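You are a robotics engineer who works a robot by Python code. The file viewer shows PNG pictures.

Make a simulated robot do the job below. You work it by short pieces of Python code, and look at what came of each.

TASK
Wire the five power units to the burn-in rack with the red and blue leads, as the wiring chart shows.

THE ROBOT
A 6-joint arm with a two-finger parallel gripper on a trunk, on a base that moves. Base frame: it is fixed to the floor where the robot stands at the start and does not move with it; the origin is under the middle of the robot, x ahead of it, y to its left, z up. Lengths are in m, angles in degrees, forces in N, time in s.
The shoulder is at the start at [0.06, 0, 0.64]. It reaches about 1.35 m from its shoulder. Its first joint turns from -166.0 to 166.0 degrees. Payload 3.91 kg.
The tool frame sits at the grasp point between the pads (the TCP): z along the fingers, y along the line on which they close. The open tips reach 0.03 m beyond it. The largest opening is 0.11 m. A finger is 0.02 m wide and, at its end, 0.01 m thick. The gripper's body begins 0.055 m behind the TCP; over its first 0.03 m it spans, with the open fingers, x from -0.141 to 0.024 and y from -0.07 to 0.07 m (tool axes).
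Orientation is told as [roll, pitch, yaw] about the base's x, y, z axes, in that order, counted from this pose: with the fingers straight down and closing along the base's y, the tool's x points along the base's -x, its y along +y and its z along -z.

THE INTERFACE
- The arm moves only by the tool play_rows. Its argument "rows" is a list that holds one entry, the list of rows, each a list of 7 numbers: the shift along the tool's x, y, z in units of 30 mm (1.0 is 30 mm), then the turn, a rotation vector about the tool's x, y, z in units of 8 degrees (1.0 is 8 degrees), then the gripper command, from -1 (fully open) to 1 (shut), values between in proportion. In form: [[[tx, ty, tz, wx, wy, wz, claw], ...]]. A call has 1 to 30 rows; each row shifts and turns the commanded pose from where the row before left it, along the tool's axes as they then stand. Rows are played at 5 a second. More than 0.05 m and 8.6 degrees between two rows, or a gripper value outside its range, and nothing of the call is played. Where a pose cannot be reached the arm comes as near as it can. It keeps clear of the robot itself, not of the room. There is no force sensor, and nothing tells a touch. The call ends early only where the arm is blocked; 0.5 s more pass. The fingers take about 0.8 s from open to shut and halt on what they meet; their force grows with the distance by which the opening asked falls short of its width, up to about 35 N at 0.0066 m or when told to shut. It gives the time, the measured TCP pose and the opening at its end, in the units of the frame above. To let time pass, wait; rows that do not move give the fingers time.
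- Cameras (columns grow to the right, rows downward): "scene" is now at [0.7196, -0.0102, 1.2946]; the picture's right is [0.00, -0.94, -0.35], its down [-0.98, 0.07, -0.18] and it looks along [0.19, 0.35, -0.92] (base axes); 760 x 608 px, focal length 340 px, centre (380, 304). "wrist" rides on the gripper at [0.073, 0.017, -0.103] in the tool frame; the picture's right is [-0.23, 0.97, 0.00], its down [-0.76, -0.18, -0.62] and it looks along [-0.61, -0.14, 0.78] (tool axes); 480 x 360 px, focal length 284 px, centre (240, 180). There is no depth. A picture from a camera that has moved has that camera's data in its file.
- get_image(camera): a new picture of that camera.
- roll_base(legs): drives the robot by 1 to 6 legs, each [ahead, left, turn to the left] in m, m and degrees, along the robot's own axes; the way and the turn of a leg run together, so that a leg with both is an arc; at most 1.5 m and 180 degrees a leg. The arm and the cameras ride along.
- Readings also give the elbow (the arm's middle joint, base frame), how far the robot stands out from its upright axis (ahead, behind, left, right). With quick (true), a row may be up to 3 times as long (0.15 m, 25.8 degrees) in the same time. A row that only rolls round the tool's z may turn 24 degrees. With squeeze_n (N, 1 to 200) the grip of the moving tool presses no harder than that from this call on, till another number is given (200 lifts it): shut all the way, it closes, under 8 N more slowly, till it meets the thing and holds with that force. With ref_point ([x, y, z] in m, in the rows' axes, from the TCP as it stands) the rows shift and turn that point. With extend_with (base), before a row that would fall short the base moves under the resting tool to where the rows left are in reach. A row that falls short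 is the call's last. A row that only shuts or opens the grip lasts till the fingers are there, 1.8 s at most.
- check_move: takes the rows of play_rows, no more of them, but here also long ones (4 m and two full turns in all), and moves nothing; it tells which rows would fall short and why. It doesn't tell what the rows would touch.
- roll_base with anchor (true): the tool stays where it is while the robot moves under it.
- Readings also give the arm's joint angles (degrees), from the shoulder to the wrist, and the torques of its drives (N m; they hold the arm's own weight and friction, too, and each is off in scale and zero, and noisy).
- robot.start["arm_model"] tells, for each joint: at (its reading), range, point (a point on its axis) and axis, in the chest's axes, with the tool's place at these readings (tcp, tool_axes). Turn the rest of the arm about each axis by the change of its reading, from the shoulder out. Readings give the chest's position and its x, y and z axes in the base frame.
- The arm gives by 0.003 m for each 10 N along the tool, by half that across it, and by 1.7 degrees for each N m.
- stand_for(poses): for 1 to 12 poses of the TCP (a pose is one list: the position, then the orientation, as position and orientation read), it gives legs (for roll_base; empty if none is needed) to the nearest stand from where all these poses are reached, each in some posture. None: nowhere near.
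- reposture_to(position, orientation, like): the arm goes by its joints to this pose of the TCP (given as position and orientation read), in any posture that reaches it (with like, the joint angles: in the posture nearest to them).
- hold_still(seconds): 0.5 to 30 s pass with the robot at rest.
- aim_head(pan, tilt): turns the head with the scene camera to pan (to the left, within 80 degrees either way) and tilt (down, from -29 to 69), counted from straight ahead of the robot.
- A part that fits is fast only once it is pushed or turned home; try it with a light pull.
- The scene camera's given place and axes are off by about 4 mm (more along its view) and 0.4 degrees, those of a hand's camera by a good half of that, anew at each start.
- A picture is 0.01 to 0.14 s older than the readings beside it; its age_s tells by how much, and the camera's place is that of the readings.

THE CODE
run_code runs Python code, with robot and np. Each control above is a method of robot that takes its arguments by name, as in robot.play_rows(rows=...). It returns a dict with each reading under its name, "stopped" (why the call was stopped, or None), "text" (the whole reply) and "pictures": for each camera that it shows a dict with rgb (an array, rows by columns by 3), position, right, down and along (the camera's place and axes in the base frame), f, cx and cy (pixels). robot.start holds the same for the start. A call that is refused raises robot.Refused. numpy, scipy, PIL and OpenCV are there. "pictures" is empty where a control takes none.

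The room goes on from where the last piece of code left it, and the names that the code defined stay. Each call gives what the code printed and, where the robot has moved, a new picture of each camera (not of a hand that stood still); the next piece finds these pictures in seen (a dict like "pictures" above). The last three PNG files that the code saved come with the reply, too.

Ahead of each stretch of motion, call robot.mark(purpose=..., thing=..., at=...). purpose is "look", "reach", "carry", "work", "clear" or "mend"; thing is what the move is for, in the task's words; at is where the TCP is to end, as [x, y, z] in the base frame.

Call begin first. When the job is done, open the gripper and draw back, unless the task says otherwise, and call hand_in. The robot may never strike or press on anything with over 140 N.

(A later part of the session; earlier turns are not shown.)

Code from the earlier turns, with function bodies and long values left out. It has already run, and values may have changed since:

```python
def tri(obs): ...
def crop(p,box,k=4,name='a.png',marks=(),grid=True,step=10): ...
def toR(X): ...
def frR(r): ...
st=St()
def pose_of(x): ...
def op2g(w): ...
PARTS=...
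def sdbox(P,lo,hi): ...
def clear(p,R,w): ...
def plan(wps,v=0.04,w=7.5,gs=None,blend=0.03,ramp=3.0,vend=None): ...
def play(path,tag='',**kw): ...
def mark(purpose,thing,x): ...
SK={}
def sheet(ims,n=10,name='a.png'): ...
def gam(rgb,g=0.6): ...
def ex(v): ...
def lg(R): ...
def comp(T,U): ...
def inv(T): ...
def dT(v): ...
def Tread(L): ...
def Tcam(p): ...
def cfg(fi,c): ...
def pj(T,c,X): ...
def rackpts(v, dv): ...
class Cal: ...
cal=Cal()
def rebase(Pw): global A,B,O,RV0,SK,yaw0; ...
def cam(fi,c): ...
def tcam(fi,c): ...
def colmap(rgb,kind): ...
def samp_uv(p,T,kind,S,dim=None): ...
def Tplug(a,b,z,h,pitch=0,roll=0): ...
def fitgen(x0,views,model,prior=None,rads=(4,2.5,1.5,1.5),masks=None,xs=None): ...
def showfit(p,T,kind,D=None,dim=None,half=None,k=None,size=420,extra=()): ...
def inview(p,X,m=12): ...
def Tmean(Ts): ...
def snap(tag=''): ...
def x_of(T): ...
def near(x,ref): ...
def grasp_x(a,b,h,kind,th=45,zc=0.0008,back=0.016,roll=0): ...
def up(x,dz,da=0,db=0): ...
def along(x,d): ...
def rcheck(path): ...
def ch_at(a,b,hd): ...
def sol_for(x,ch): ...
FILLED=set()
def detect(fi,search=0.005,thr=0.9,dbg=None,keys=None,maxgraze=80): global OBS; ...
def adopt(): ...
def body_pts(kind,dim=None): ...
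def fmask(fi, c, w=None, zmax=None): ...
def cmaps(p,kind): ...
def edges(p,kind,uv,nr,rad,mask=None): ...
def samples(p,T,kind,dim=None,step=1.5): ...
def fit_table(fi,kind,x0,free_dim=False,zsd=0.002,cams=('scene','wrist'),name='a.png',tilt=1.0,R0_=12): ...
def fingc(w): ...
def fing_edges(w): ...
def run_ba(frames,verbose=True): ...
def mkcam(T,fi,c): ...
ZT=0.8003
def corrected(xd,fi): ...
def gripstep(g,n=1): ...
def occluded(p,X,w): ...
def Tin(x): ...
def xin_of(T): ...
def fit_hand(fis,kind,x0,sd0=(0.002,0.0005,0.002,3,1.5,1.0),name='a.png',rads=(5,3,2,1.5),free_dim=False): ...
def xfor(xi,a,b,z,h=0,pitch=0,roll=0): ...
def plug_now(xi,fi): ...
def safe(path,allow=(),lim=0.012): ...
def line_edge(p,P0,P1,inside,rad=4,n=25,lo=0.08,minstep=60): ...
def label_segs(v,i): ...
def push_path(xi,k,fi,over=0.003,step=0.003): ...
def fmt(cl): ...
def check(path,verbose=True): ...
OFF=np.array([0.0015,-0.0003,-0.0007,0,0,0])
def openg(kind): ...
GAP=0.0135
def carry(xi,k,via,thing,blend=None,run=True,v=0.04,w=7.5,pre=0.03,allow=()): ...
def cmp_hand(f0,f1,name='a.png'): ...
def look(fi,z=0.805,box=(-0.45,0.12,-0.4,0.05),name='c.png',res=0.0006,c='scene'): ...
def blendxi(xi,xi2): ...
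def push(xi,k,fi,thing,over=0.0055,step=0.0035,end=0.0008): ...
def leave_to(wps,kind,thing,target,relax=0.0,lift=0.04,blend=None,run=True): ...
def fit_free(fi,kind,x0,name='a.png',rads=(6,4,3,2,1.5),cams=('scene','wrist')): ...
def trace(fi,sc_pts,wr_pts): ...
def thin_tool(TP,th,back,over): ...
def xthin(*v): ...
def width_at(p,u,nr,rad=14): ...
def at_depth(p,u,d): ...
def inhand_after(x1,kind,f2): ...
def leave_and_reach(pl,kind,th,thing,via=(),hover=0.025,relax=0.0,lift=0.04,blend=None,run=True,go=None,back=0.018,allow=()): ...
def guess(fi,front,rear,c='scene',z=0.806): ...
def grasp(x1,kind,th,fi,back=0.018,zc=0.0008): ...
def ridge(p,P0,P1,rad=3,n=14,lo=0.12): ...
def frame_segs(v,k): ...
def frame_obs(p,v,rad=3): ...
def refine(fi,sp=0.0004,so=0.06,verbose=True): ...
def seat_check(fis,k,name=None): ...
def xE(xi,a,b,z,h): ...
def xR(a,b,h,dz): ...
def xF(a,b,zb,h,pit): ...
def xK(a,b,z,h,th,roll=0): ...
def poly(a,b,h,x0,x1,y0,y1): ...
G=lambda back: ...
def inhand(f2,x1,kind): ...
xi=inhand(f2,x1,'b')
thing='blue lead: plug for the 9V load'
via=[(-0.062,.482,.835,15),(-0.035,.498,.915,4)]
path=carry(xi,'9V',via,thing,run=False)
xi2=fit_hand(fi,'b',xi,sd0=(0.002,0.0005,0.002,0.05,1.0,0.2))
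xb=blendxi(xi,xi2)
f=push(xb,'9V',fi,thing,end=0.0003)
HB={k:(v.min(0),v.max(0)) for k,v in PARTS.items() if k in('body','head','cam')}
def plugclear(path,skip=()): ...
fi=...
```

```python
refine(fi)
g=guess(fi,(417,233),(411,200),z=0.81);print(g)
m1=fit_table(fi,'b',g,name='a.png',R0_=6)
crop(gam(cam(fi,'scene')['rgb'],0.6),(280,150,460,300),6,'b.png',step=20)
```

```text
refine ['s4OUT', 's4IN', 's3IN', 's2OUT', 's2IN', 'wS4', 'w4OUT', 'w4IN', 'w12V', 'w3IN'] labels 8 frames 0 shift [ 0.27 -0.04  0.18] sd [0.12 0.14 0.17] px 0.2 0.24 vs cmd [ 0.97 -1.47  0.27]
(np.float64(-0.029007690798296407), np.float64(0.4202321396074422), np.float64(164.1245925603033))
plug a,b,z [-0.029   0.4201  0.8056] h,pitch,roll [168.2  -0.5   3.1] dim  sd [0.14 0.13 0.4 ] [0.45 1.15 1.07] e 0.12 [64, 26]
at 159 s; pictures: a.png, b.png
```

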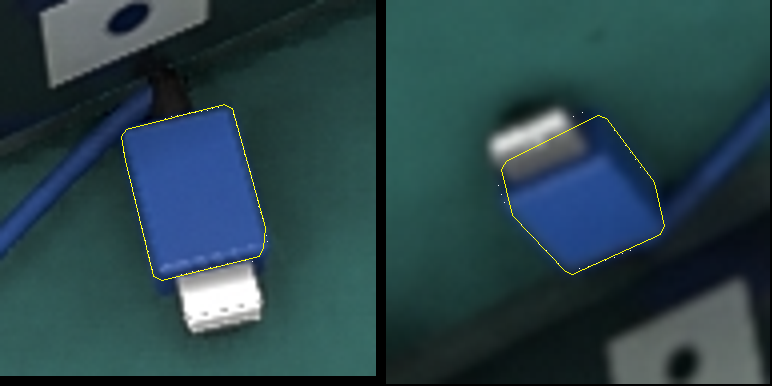

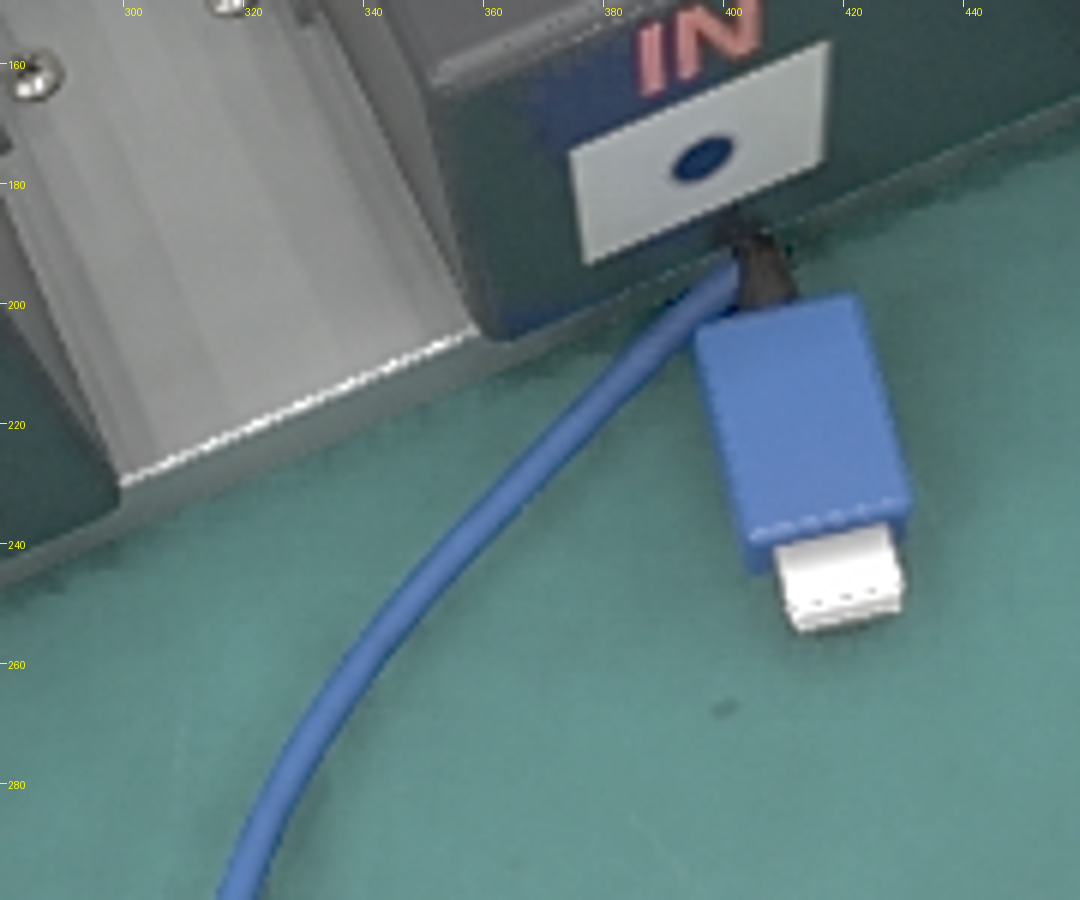

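```python
th=40;hr=m1[3]-180
xg=corrected(near(grasp_x(m1[0],m1[1],hr,'b',th,zc=0.0012,back=-0.004),st.x[3]),fi)
g1=op2g(0.028)
path=plan([up(xg,0.045,-0.022),up(xg,0.012,-0.002),xg],v=0.022,ramp=2.5,blend=0.012,gs=[g1]*3)
path=np.vstack([path,np.r_[xg,g1],np.r_[xg,1.0]]);safe(path,allow=('fing-table',));print(plugclear(path))
mark('mend','blue lead for unit 4: its plug pushed against unit 3',xg)
r=play(path,'grasp');f2=snap()
```

```text
rows 12 jm 32.0 dq 5.8 j5min 31 q [-39   6 115 -42  31  64] {'fing-table': 0.0004, 'fing-units': 0.0064}
{}
#68 t=161.9 stop=None err mm(a,b,z) [-0.18 -1.23  0.93] deg [-0.24  0.3  -0.03] open 0.0165 tq [-0.66, -30.84, -0.11, -19.82, -0.51, -0.43, 0.03]
snap 68 vs cmd [-0.04 -1.62  1.09] [-0.18  0.21 -0.01]
at 162 s; pictures: scene, wrist
```

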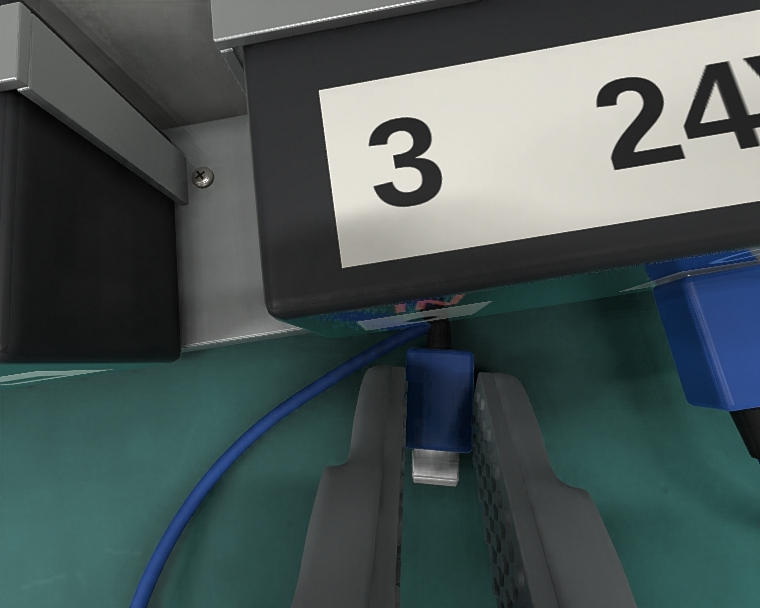

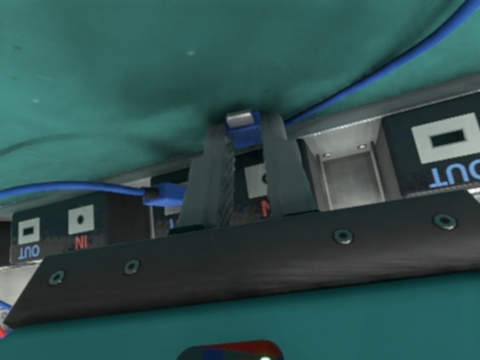

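```python
zc=x_of(cal.T[f2])[2]-grasp_x(0,0,0,'b',40,zc=0)[2];print(zc)
def xV(a,b,h,dz): return grasp_x(a,b,h,'b',40,zc=zc+dz,back=-0.004)-OFF
W=[up(st.x,0.004,-0.022,0.003),xV(-0.11,.405,15,0.035),xV(-0.205,.398,70,0.032),xV(-0.226,.402,84,0.012),xV(-0.226,.402,85,0.0003)]
path=plan(W,blend=[0.012,0.06,0.03,0.006],ramp=3);safe(path,allow=('fing-table',));print(plugclear(path));rcheck(path)
print(np.round(st.Q[:,[3,4,5]]).astype(int).tolist())
```

```text
0.0020222114348343867
rows 17 jm 20.7 dq 21.5 j5min 22 q [ -21   -5  126   46   62 -106] {'fing-table': 0.0015, 'fing-units': 0.0142}
{}
every row is in reach
[[-42, 32, 64], [-42, 31, 63], [-36, 28, 53], [-26, 24, 37], [-12, 22, 17], [4, 22, -5], [18, 24, -25], [29, 27, -42], [37, 32, -56], [42, 37, -67], [45, 42, -76], [46, 48, -83], [47, 53, -90], [47, 57, -97], [46, 60, -102], [46, 62, -105], [46, 62, -106]]
at 162 s; pictures: scene, wrist
```

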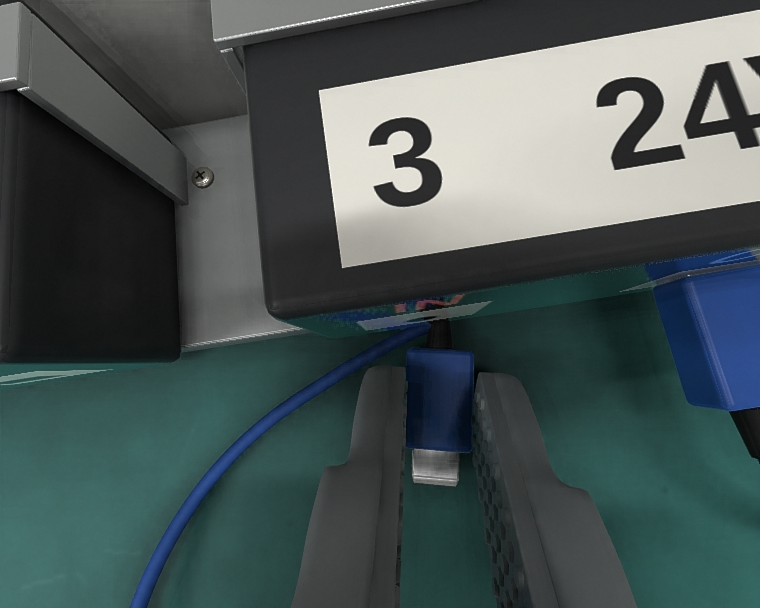

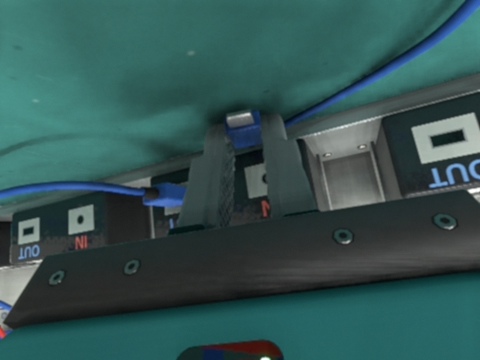

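```python
W=[up(st.x,0.004,-0.022,0.003),xV(-0.11,.405,15,0.035),xV(-0.205,.398,70,0.032),xV(-0.226,.402,85,0.014)]
path=plan(W,blend=[0.012,0.06,0.03],ramp=3,w=6.3);safe(path,allow=('fing-table',))
mark('mend','blue lead for unit 4: turn its plug round',xV(-0.226,.402,85,0))
play(path,'out');fi=snap()
```

```text
rows 19 jm 21.3 dq 18.3 j5min 22 q [ -21   -5  125   46   63 -105] {'fing-table': 0.0016, 'fing-units': 0.0144}
#69 t=166.4 stop=None err mm(a,b,z) [ 1.56 -1.11 -0.06] deg [0.21 0.13 0.09] open 0.0165 tq [-0.03, -18.13, -0.18, -19.31, 0.71, 0.24, 0.02]
snap 69 vs cmd [ 1.62 -1.11  0.27] [ 0.26  0.15 -0.  ]
at 166 s; pictures: scene, wrist
```

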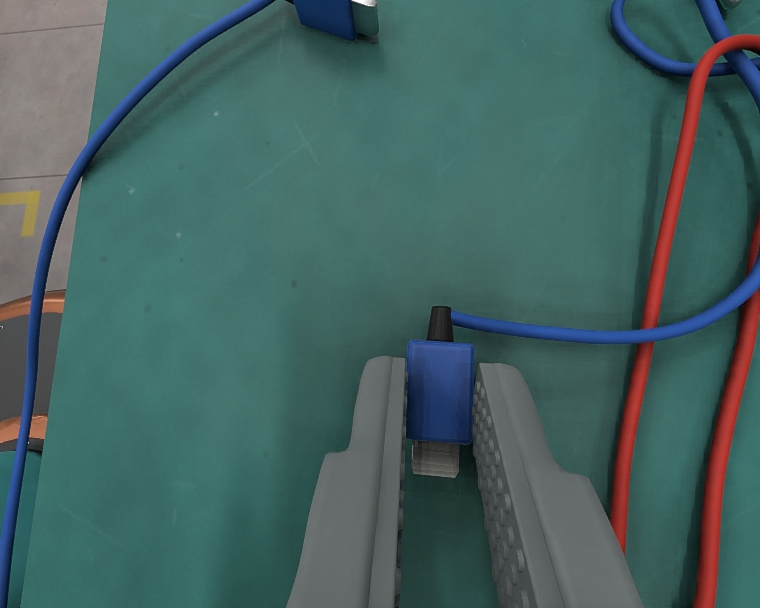

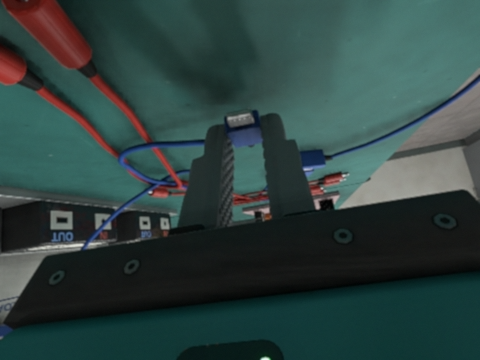

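```python
xd=corrected(grasp_x(-0.226,.402,85,'b',40,zc=zc+0.0002,back=-0.004),fi)
g1=op2g(0.033)
pa=plan([xd],v=0.012,ramp=1.5);pa=np.vstack([pa,np.r_[xd,1.0],np.r_[xd,g1]]);safe(pa,allow=('fing-table',))
play(pa,'setdown')
th=43
xg=grasp_x(-0.226,.402,-95,'b',th,back=0.018)-OFF
mid=np.array([-0.235,0.41,0.90,-5,38,0])
path=plan([up(st.x,0.035),mid,up(xg,0.045),up(xg,0.025)],blend=[0.02,0.05,0.02],gs=[g1]*4,w=7.2);safe(path,allow=('fing-table',));print(plugclear(path))
mark('reach','blue lead for unit 4: its other plug',xg)
play(path,'pre');fi=snap()
```

```text
rows 5 jm 20.6 dq 0.8 j5min 61 q [ -22   -5  126   46   61 -106] {'fing-table': 0.0014}
#70 t=167.8 stop=None err mm(a,b,z) [ 0.08 -1.06  0.01] deg [-0.16 -0.05  0.07] open 0.0328 tq [-0.06, -18.2, -0.35, -18.55, 0.77, 0.35, 0.03]
rows 29 jm 17.0 dq 18.4 j5min 29 q [-52   6 112 -32  91 136] {'fing-table': 0.008}
{}
#71 t=174.0 stop=None err mm(a,b,z) [ 0.63 -1.34  1.13] deg [-0.31 -0.12  0.  ] open 0.0328 tq [-0.42, -29.82, -0.25, -18.23, -0.8, 0.64, 0.07]
snap 71 vs cmd [ 1.06 -1.68  1.05] [-0.31 -0.12  0.  ]
at 174 s; pictures: scene, wrist
```

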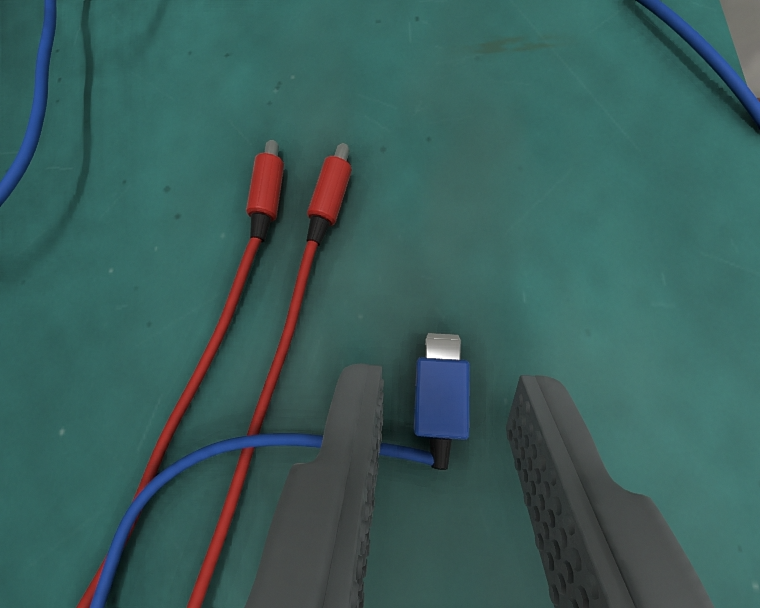

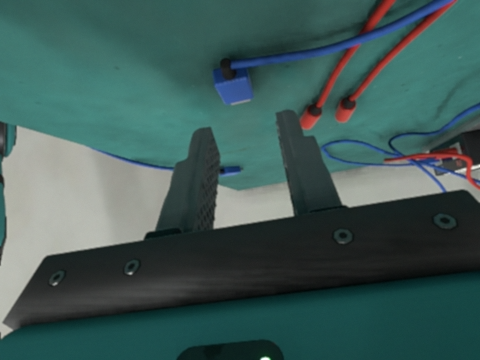

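```python
x1=fit_table(fi,'b',(-0.226,.402,-95))
xi=grasp(x1,'b',43,fi)
W=[xfor(xi,-0.235,.40,.835,-95),xE(xi,-0.355,.475,.845,-100)]
print(np.linalg.norm(np.array([-0.355,.475,.845])-[0.04,.508,.93]))
path=plan(W,blend=0.02,v=0.03);safe(path,allow=('fing-table',));rcheck(path)
mark('work','blue lead for unit 4: draw its loop out from under the red lead',xE(xi,-0.40,.485,.845,-100))
play(path,'draw');fi=snap()
```

```text
plug a,b,z [-0.2283  0.3998  0.8048] h,pitch,roll [-94.9  -0.8  -0.6] dim  sd [0.03 0.04 0.08] [0.13 0.44 0.59] e 0.10 [157, 59]
rows 6 jm 24.1 dq 1.0 j5min 89 q [-52   7 114 -32  89 138] {'fing-table': -0.0011}
#72 t=175.5 stop=None err mm(a,b,z) [ 0.86 -2.11  1.14] deg [-0.2  -0.06 -0.21] open 0.0169 tq [-0.3, -30.28, -0.15, -17.18, -0.65, 0.68, 0.11]
snap 72 vs cmd [ 1.47 -2.29  1.12] [-0.28 -0.1  -0.17]
in hand mm [-6.94  0.21 38.61] tilt,yaw,roll [43.   0.2 -0.1] sd [0.04 0.04 0.05] [0.05 0.13 0.25] e 0.18 [151, 50] 
expected [-5.9  0.  38.9]
0.40538746897258676
rows 9 jm 17.0 dq 2.4 j5min 89 q [-62  -1 119 -24  98 148] {'fing-table': 0.003}
every row is in reach
#73 t=177.9 stop=None err mm(a,b,z) [ 0.06 -1.56  0.87] deg [-0.22  0.11 -0.06] open 0.0169 tq [0.14, -22.15, -0.11, -18.6, -0.59, 0.97, 0.1]
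snap 73 vs cmd [ 0.29 -1.68  0.2 ] [-0.27  0.1  -0.08]
at 178 s; pictures: scene, wrist, a.png, b.png
```

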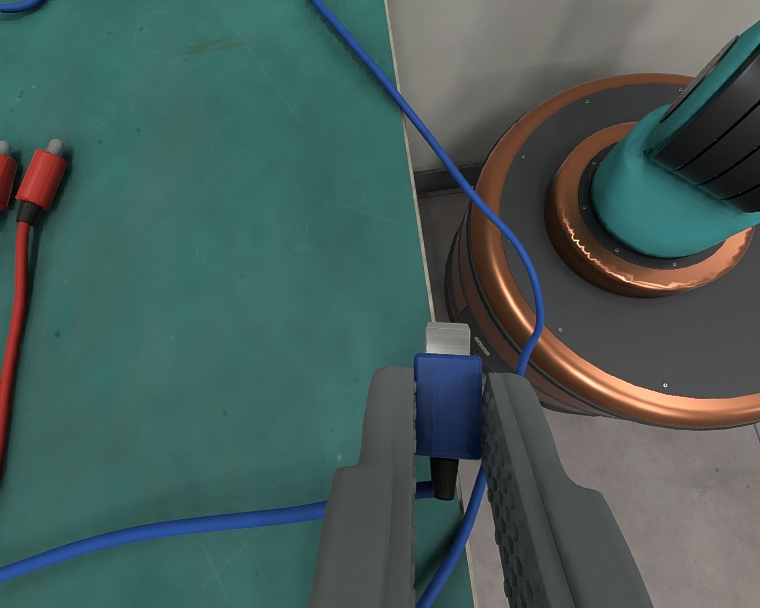

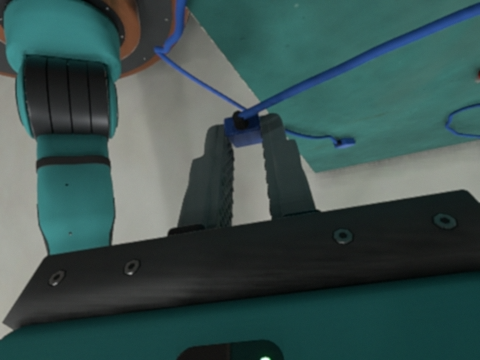

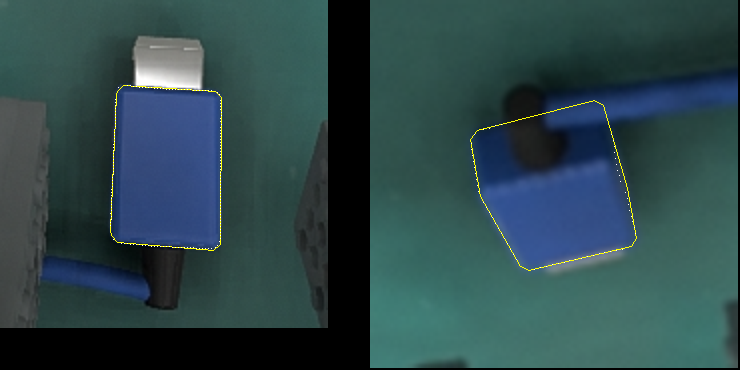

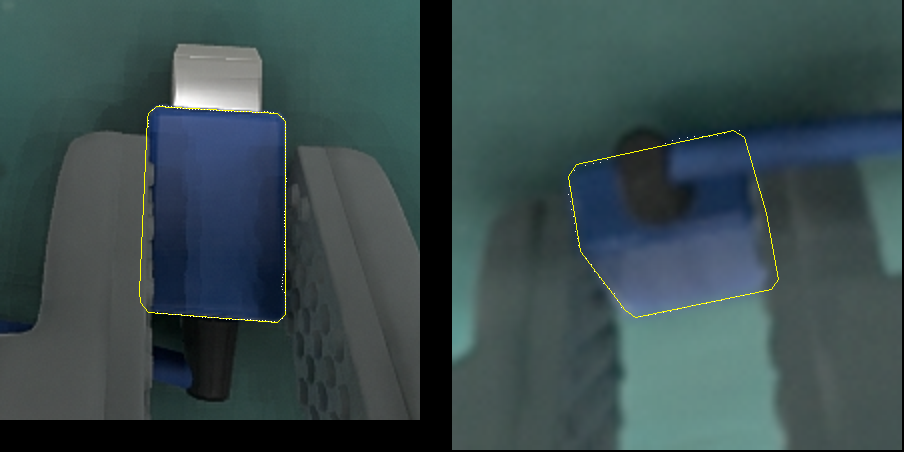

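```python
W=[xE(xi,-0.387,.478,.875,-45)]
path=plan(W,v=0.03,ramp=2.5);safe(path);rcheck(path)
play(path,'draw');fi=snap()
```

```text
rows 10 jm 17.3 dq 4.7 j5min 79 q [-73 -15 128 -43  79 113] {}
every row is in reach
#74 t=181.0 stop=None err mm(a,b,z) [ 0.91 -3.08 -0.63] deg [ 0.13 -0.19 -0.09] open 0.0169 tq [0.12, -8.56, -0.16, -19.47, -1.05, 0.28, 0.08]
snap 74 vs cmd [ 1.09 -2.65 -0.77] [ 0.13 -0.23 -0.07]
at 181 s; pictures: scene, wrist
```

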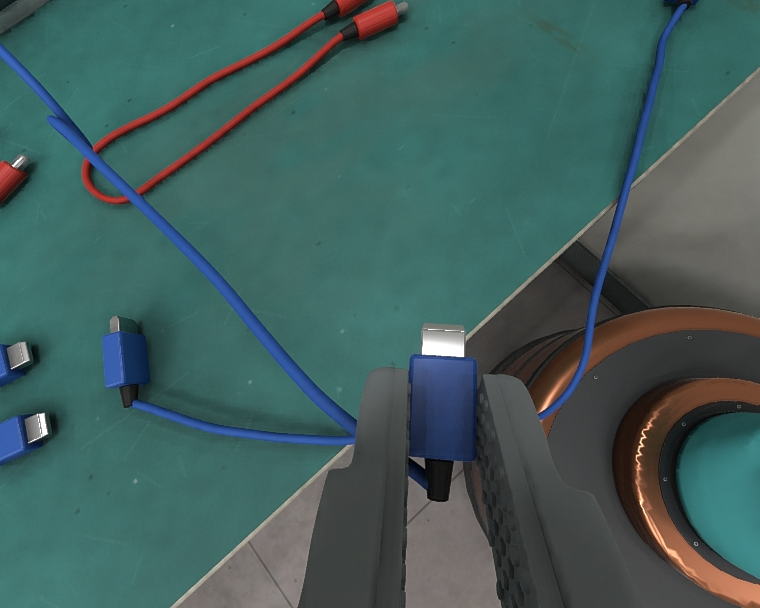

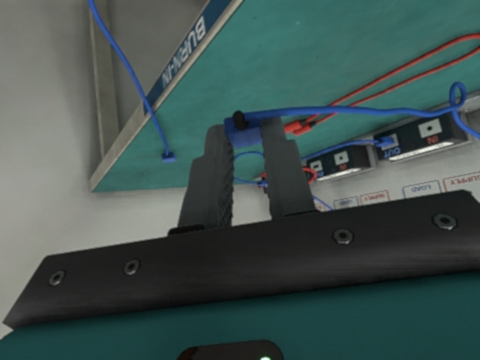

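```python
sheet([np.array(crop(gam(cam(49,'scene')['rgb'],0.7),(100,0,350,210),4,None,step=20)),np.array(crop(gam(cam(49,'wrist')['rgb'],0.7),(300,0,480,160),5,None,step=20))],2,'a.png')
sheet([np.array(crop(gam(cam(67,'wrist')['rgb'],0.7),(0,80,240,250),5,None,step=20)),np.array(crop(gam(cam(74,'wrist')['rgb'],0.7),(400,60,480,160),8,None,step=20))],2,'b.png')
```

```text
at 181 s; pictures: none, as the robot has not moved
```

```python
sheet([np.array(crop(gam(cam(49,'scene')['rgb'],0.7),(100,0,350,210),4,None,step=20)),np.array(crop(gam(cam(49,'wrist')['rgb'],0.7),(300,0,480,160),5,None,step=20))],2,'a1.png')
sheet([np.array(crop(gam(cam(67,'wrist')['rgb'],0.7),(0,80,240,250),5,None,step=20)),np.array(crop(gam(cam(74,'wrist')['rgb'],0.7),(400,60,480,160),8,None,step=20))],2,'b1.png')
import os;print([(f,os.path.getsize(f)) for f in os.listdir('.') if f.endswith('png')])
```

```text
[('a1.png', 905306), ('a.png', 905306), ('c.png', 578279), ('s.png', 474329), ('b1.png', 696879), ('b.png', 696879)]
at 181 s; pictures: none, as the robot has not moved
```

View a1.png

```text
The path a1.png is not an absolute path, it should start with `/`. Maybe you meant /a1.png?
```

```python
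print(os.getcwd())
crop(gam(cam(49,'scene')['rgb'],0.7),(100,0,350,210),4,'a.png',step=20)
crop(gam(cam(49,'wrist')['rgb'],0.7),(300,0,480,160),5,'b.png',step=20)
crop(gam(cam(67,'wrist')['rgb'],0.7),(0,80,240,250),5,'c.png',step=20)
```

```text
/workdir/runs/start0
at 181 s; pictures: a.png, b.png, c.png
```

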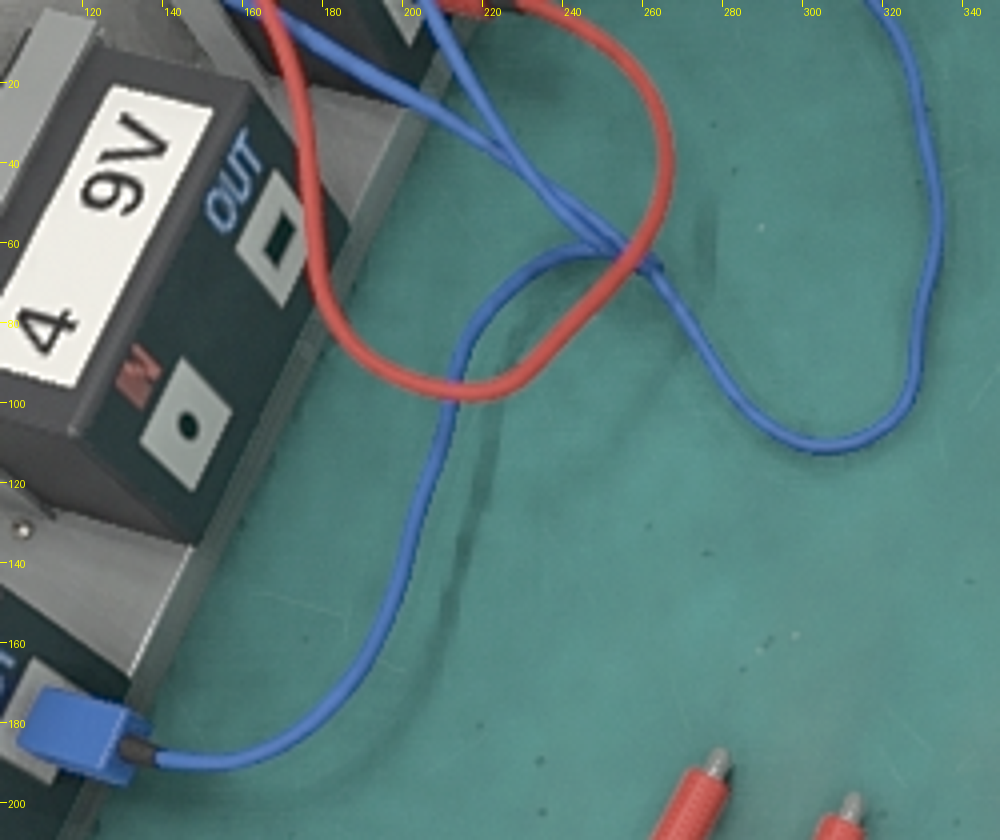

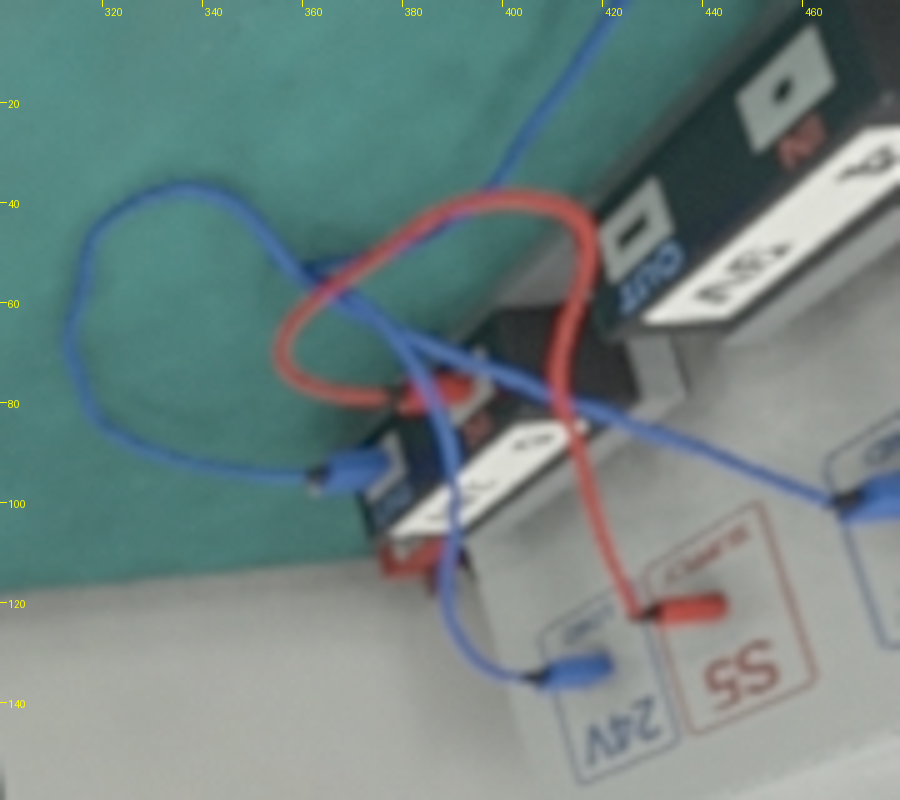

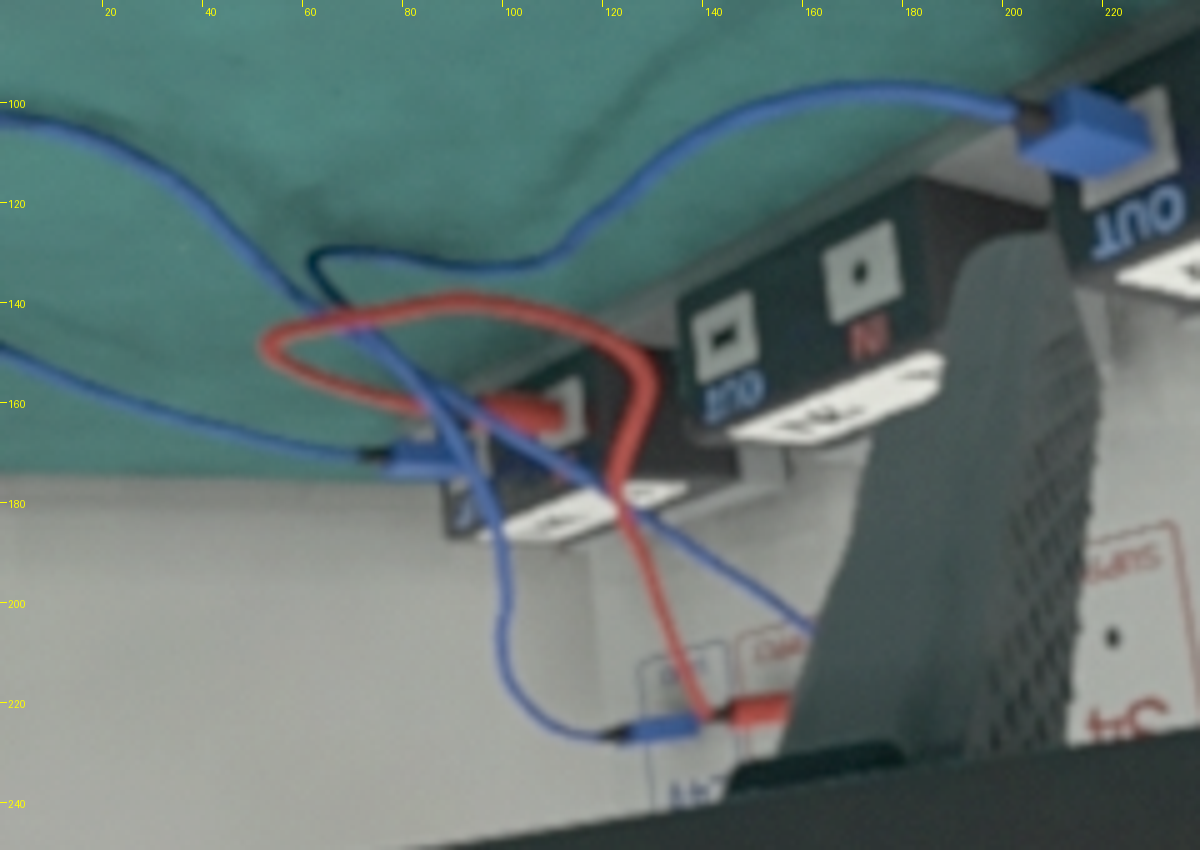

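```python
def trace2(p,pts,q,poly_,show=True):
    W=np.array(poly_,float);W=np.vstack([np.linspace(a,b,25) for a,b in zip(W[:-1],W[1:])]);out=[]
    for u in pts:
        c=sorted(((np.abs(t[1]).sum(),i,t[0]) for i,t in enumerate(tri([(p,u),(q,w)]) for w in W)),key=lambda t:t[0])
        alt=[k for k in c if abs(k[1]-c[0][1])>20 and k[0]<1.0][:1]
        out.append(toR(c[0][2]))
        if show: print(u,np.round(toR(c[0][2]),3),round(float(c[0][0]),1),[np.round(toR(k[2]),3) for k in alt])
    return np.array(out)
p=cam(49,'scene');q=cam(67,'wrist')
red67=[(96,163),(80,160),(62,155),(53,149),(60,145),(75,141),(92,139),(110,143),(124,149),(129,157),(125,170),(124,180),(132,200),(141,221)]
print('red');trace2(p,[(235,2),(255,15),(265,35),(260,60),(243,82),(228,94),(215,97),(195,91),(182,78),(177,55),(174,25),(168,3)],q,red67)
bh67=[(202,100),(175,97),(150,102),(128,114),(112,129),(98,133),(70,129),(62,132),(68,141),(84,155),(93,172),(100,195),(100,215),(110,225)]
print('Bh');trace2(p,[(150,189),(170,186),(188,168),(200,142),(208,112),(216,85),(230,67),(248,61),(262,66)],q,bh67[:9])
print('Bv');trace2(p,[(160,2),(195,21),(225,37),(255,62),(280,97)],q,[(20,107),(40,120),(60,138),(85,156),(120,176),(160,204)])
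```

```text
red
(235, 2) [-0.043  0.122  0.83 ] 0.3 [array([0.012, 0.063, 0.773])]
(255, 15) [-0.037  0.092  0.79 ] 0.2 [array([-0.07 ,  0.13 ,  0.827])]
(265, 35) [-0.085  0.144  0.819] 0.0 [array([-0.091,  0.151,  0.828])]
(260, 60) [-0.106  0.19   0.837] 0.1 []
(243, 82) [-0.099  0.22   0.838] 0.0 [array([-0.117,  0.236,  0.86 ])]
(228, 94) [-0.116  0.259  0.869] 0.2 [array([-0.091,  0.239,  0.84 ])]
(215, 97) [-0.109  0.268  0.874] 0.2 [array([-0.082,  0.248,  0.844])]
(195, 91) [-0.064  0.251  0.849] 0.1 []
(182, 78) [-0.05   0.245  0.854] 0.0 []
(177, 55) [-0.038  0.224  0.858] 0.0 []
(174, 25) [-0.026  0.197  0.863] 0.0 []
(168, 3) [-0.02   0.184  0.872] 0.5 []
Bh
(150, 189) [-0.044  0.356  0.827] 0.2 []
(170, 186) [-0.064  0.347  0.828] 0.3 []
(188, 168) [-0.072  0.322  0.826] 0.2 []
(200, 142) [-0.069  0.289  0.823] 0.2 []
(208, 112) [-0.057  0.25   0.816] 0.1 []
(216, 85) [-0.051  0.214  0.814] 0.2 []
(230, 67) [-0.053  0.185  0.809] 0.0 []
(248, 61) [-0.064  0.166  0.801] 0.5 []
(262, 66) [-0.089  0.174  0.81 ] 0.0 []
Bv
(160, 2) [-0.016  0.188  0.876] 1.1 []
(195, 21) [-0.039  0.183  0.859] 1.4 []
(225, 37) [-0.063  0.179  0.843] 1.1 []
(255, 62) [-0.093  0.185  0.827] 0.6 []
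(280, 97) [-0.126  0.208  0.813] 0.6 []
at 181 s; pictures: none, as the robot has not moved
```

```python
thing='blue lead: plug for unit 4 OUT'
W=[xfor(xi,-0.23,.32,.875,-28),xfor(xi,-0.10,.225,.89,-5),xfor(xi,-0.058,.21,.874,0)-OFF]
path=plan(W,blend=[0.1,0.03],ramp=3.5);safe(path);print(plugclear(path));rcheck(path)
mark('carry',thing,xfor(xi,*SK['4OUT']))
play(path,'hover');fi=snap()
```

```text
rows 14 jm 15.9 dq 19.0 j5min 22 q [-15  -6 121   6  22  -7] {}
{}
every row is in reach
#75 t=184.2 stop=None err mm(a,b,z) [ 1.12 -1.68 -1.13] deg [ 0.15 -0.14 -0.26] open 0.0169 tq [-0.09, -18.68, -0.29, -20.74, -0.16, -1.19, 0.12]
snap 75 vs cmd [ 1.2  -1.91 -1.24] [ 0.18 -0.1  -0.18]
at 184 s; pictures: scene, wrist
```

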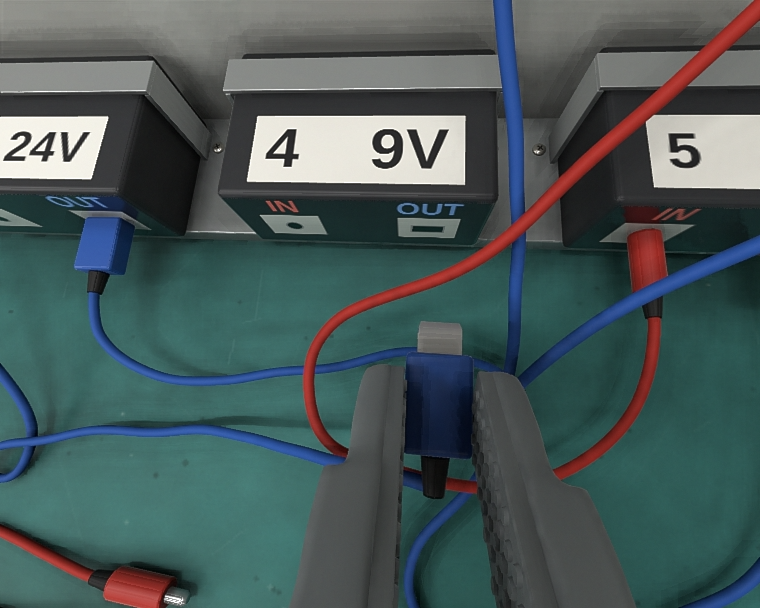

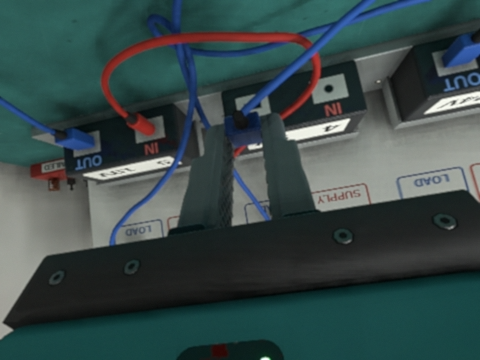

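```python
sk=SK['4OUT']
W=[xfor(xi,-0.054,sk[1]+0.001,sk[2]+0.001)-OFF,xfor(xi,sk[0]-GAP,sk[1]+0.0008,sk[2])-OFF]
path=plan(W,blend=0.014,v=0.02,ramp=3);safe(path);print(plugclear(path))
d=np.diff(st.Q[:,0]);print(np.round(d,3))
d=d[np.abs(d)>0.03];st.j1dir=np.sign(d[-1]) if len(d) else 1
play(path,'mouth');fi=snap();refine(fi)
xi2=fit_hand(fi,'b',xi,sd0=(0.002,0.0005,0.002,0.05,1.0,0.2))
print('plug vs socket',np.round((plug_now(xi2,fi)[:3]-sk)*1e3,2),np.round(plug_now(xi2,fi)[3:],1),'j1dir',st.j1dir)
```

```text
rows 7 jm 23.9 dq 1.9 j5min 18 q [-16   0 120   6  18  -8] {'fing-units': 0.0186}
{'19V-head': 0.0275}
[-0.034 -0.057 -0.105 -0.085 -0.048 -0.016]
#76 t=185.9 stop=None err mm(a,b,z) [ 1.2  -0.17 -0.37] deg [ 0.15  0.06 -0.16] open 0.0169 tq [0.24, -24.62, -0.52, -20.27, 0.05, -1.2, 0.04]
snap 76 vs cmd [ 1.45 -0.4   0.34] [ 0.2  -0.04 -0.15]
refine ['s4IN', 'w4IN'] labels 4 frames 0 shift [ 0.04 -0.27 -0.64] sd [0.09 0.09 0.13] px 0.22 0.15 vs cmd [ 1.49 -0.67 -0.3 ]
in hand mm [-6.79  0.11 38.68] tilt,yaw,roll [42.9 -0.3 -0.1] sd [0.06 0.05 0.07] [0.05 0.15 0.2 ] e 0.31 [133, 41] 
plug vs socket [-13.56   0.34   0.26] [-0.6  0.   0.2] j1dir -1.0
at 186 s; pictures: scene, wrist, a.png
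```

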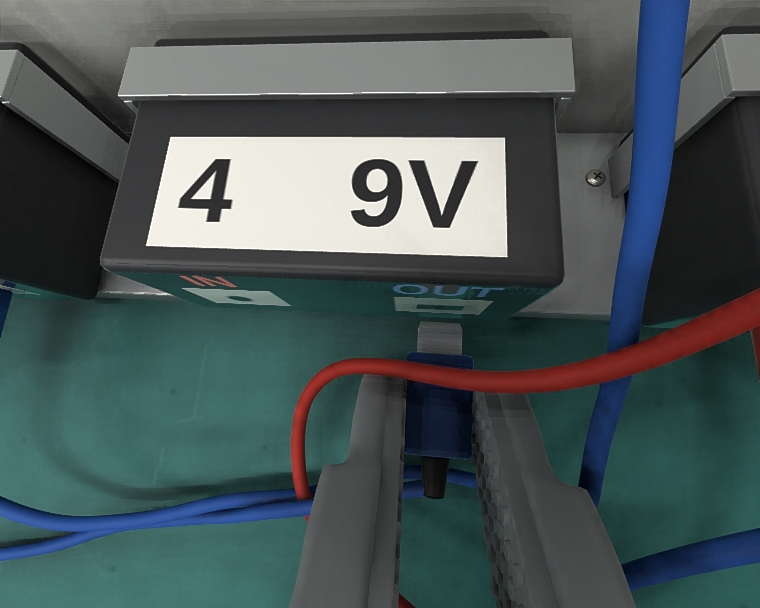

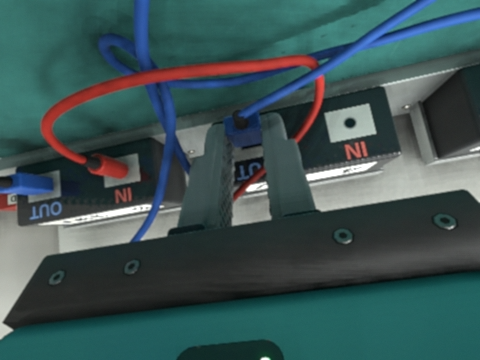

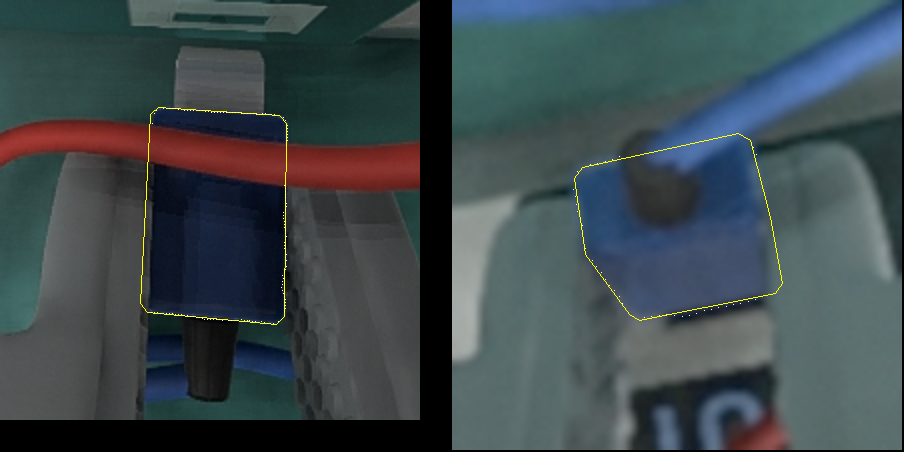

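```python
xb=blendxi(xi,xi2)
f=push(xb,'4OUT',fi,thing,end=0.0003);cmp_hand(fi,f)
```

```text
j1 slack added -1.0 0.029
rows 10 jm 27.0 dq 1.6 j5min 18 q [-16   1 119   7  18  -9] {'fing-table': 0.0248, 'fing-units': -0.0005}
#77 t=188.1 stop=None err mm(a,b,z) [0.89 0.44 0.97] deg [-0.04  0.34 -0.1 ] open 0.0169 tq [0.04, -24.22, -0.08, -21.58, 0.24, -1.7, -0.12]
snap 77 vs cmd [ 1.26 -0.16  0.42] [ 0.05  0.31 -0.08]
refine ['w4IN'] labels 4 frames 0 shift [ 0.33 -0.15 -0.52] sd [0.09 0.1  0.15] px 0.11 0.11 vs cmd [ 1.59 -0.32 -0.1 ]
seat [ 0.32 -0.03  0.01] [ 0.1 -0.3 -0.1]
at 188 s; pictures: scene, wrist, a.png
```

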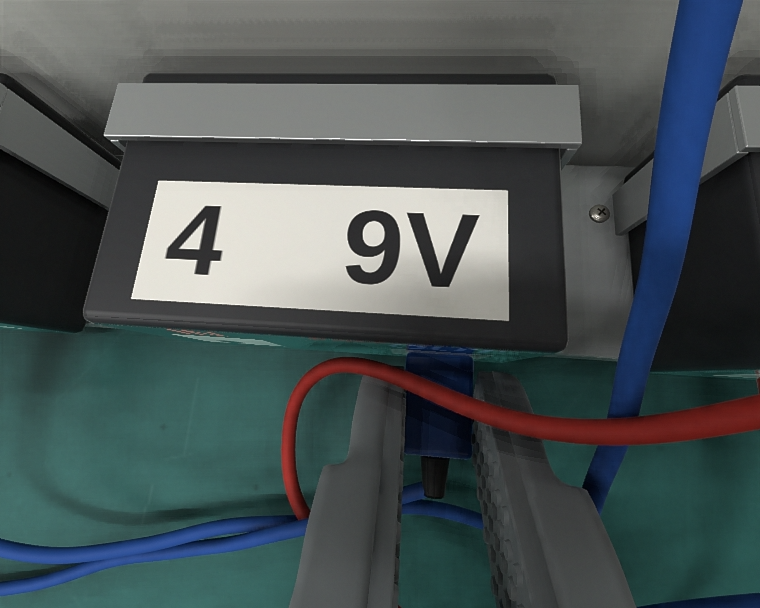

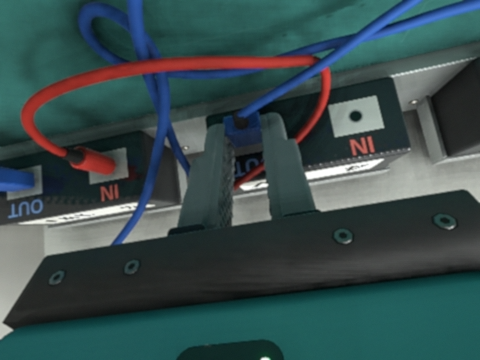

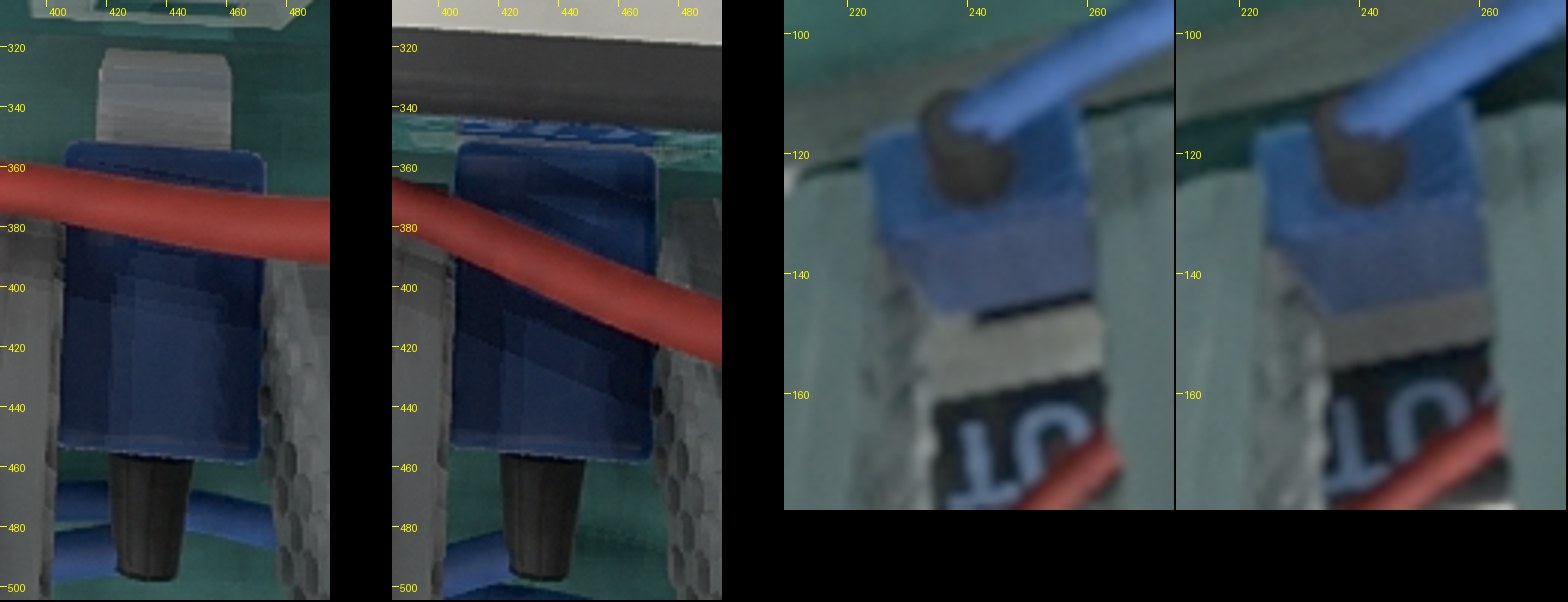

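```python
def leave2(wps,kind,thing,target,ax=0.04,lift=0.0,blend=None,run=True,go=None,rel=0.012,allow=(),w=7.5):
    g1=openg(kind) if go is None else go;rel=op2g(st.r['opening']+rel);g0=st.g;x0=st.x.copy()
    w1=up(along(x0,-ax),lift)
    st.g=rel
    try: path=plan([w1]+list(wps),gs=[rel]+[g1]*len(wps),blend=blend or [0.02]+[0.12]*(len(wps)-1),w=w)
    finally: st.g=g0
    safe(path,allow=('fing-units','fing-rack')+tuple(allow));print(plugclear(path))
    if not run: return path
    mark('clear','let go of the seated plug',w1)
    play(np.array([np.r_[x0,rel]]),'open')
    mark('reach',thing,target);play(path,'way');return snap()
fi=leave2([np.array([-0.115,0.26,0.935,-18,41,0]),np.array([-0.165,0.385,0.935,-65,40,0])],'r','red lead for unit 4',[-0.17,0.345,0.83],ax=0.05,blend=[0.02,0.08])
look(fi,box=(-0.56,-0.14,-0.30,0.04),res=0.0004,name='c.png')
```

```text
rows 13 jm 27.5 dq 21.9 j5min 18 q [-46  -1 110 -41  77 105] {'fing-units': 0.0091}
{'19V-head': 0.0245}
#78 t=188.6 stop=None err mm(a,b,z) [ 3.09 -2.11 -0.03] deg [ 0.04 -0.16  0.07] open 0.029 tq [-0.74, -26.19, -0.27, -19.72, -0.14, -1.15, 0.11]
#79 t=191.7 stop=None err mm(a,b,z) [ 0.7  -2.24  0.8 ] deg [-0.13  0.28  0.11] open 0.029 tq [-0.73, -25.36, -0.21, -19.64, -0.98, 0.19, 0.06]
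snap 79 vs cmd [ 1.01 -2.09  0.64] [-0.09  0.18  0.06]
at 192 s; pictures: scene, wrist, c.png
```

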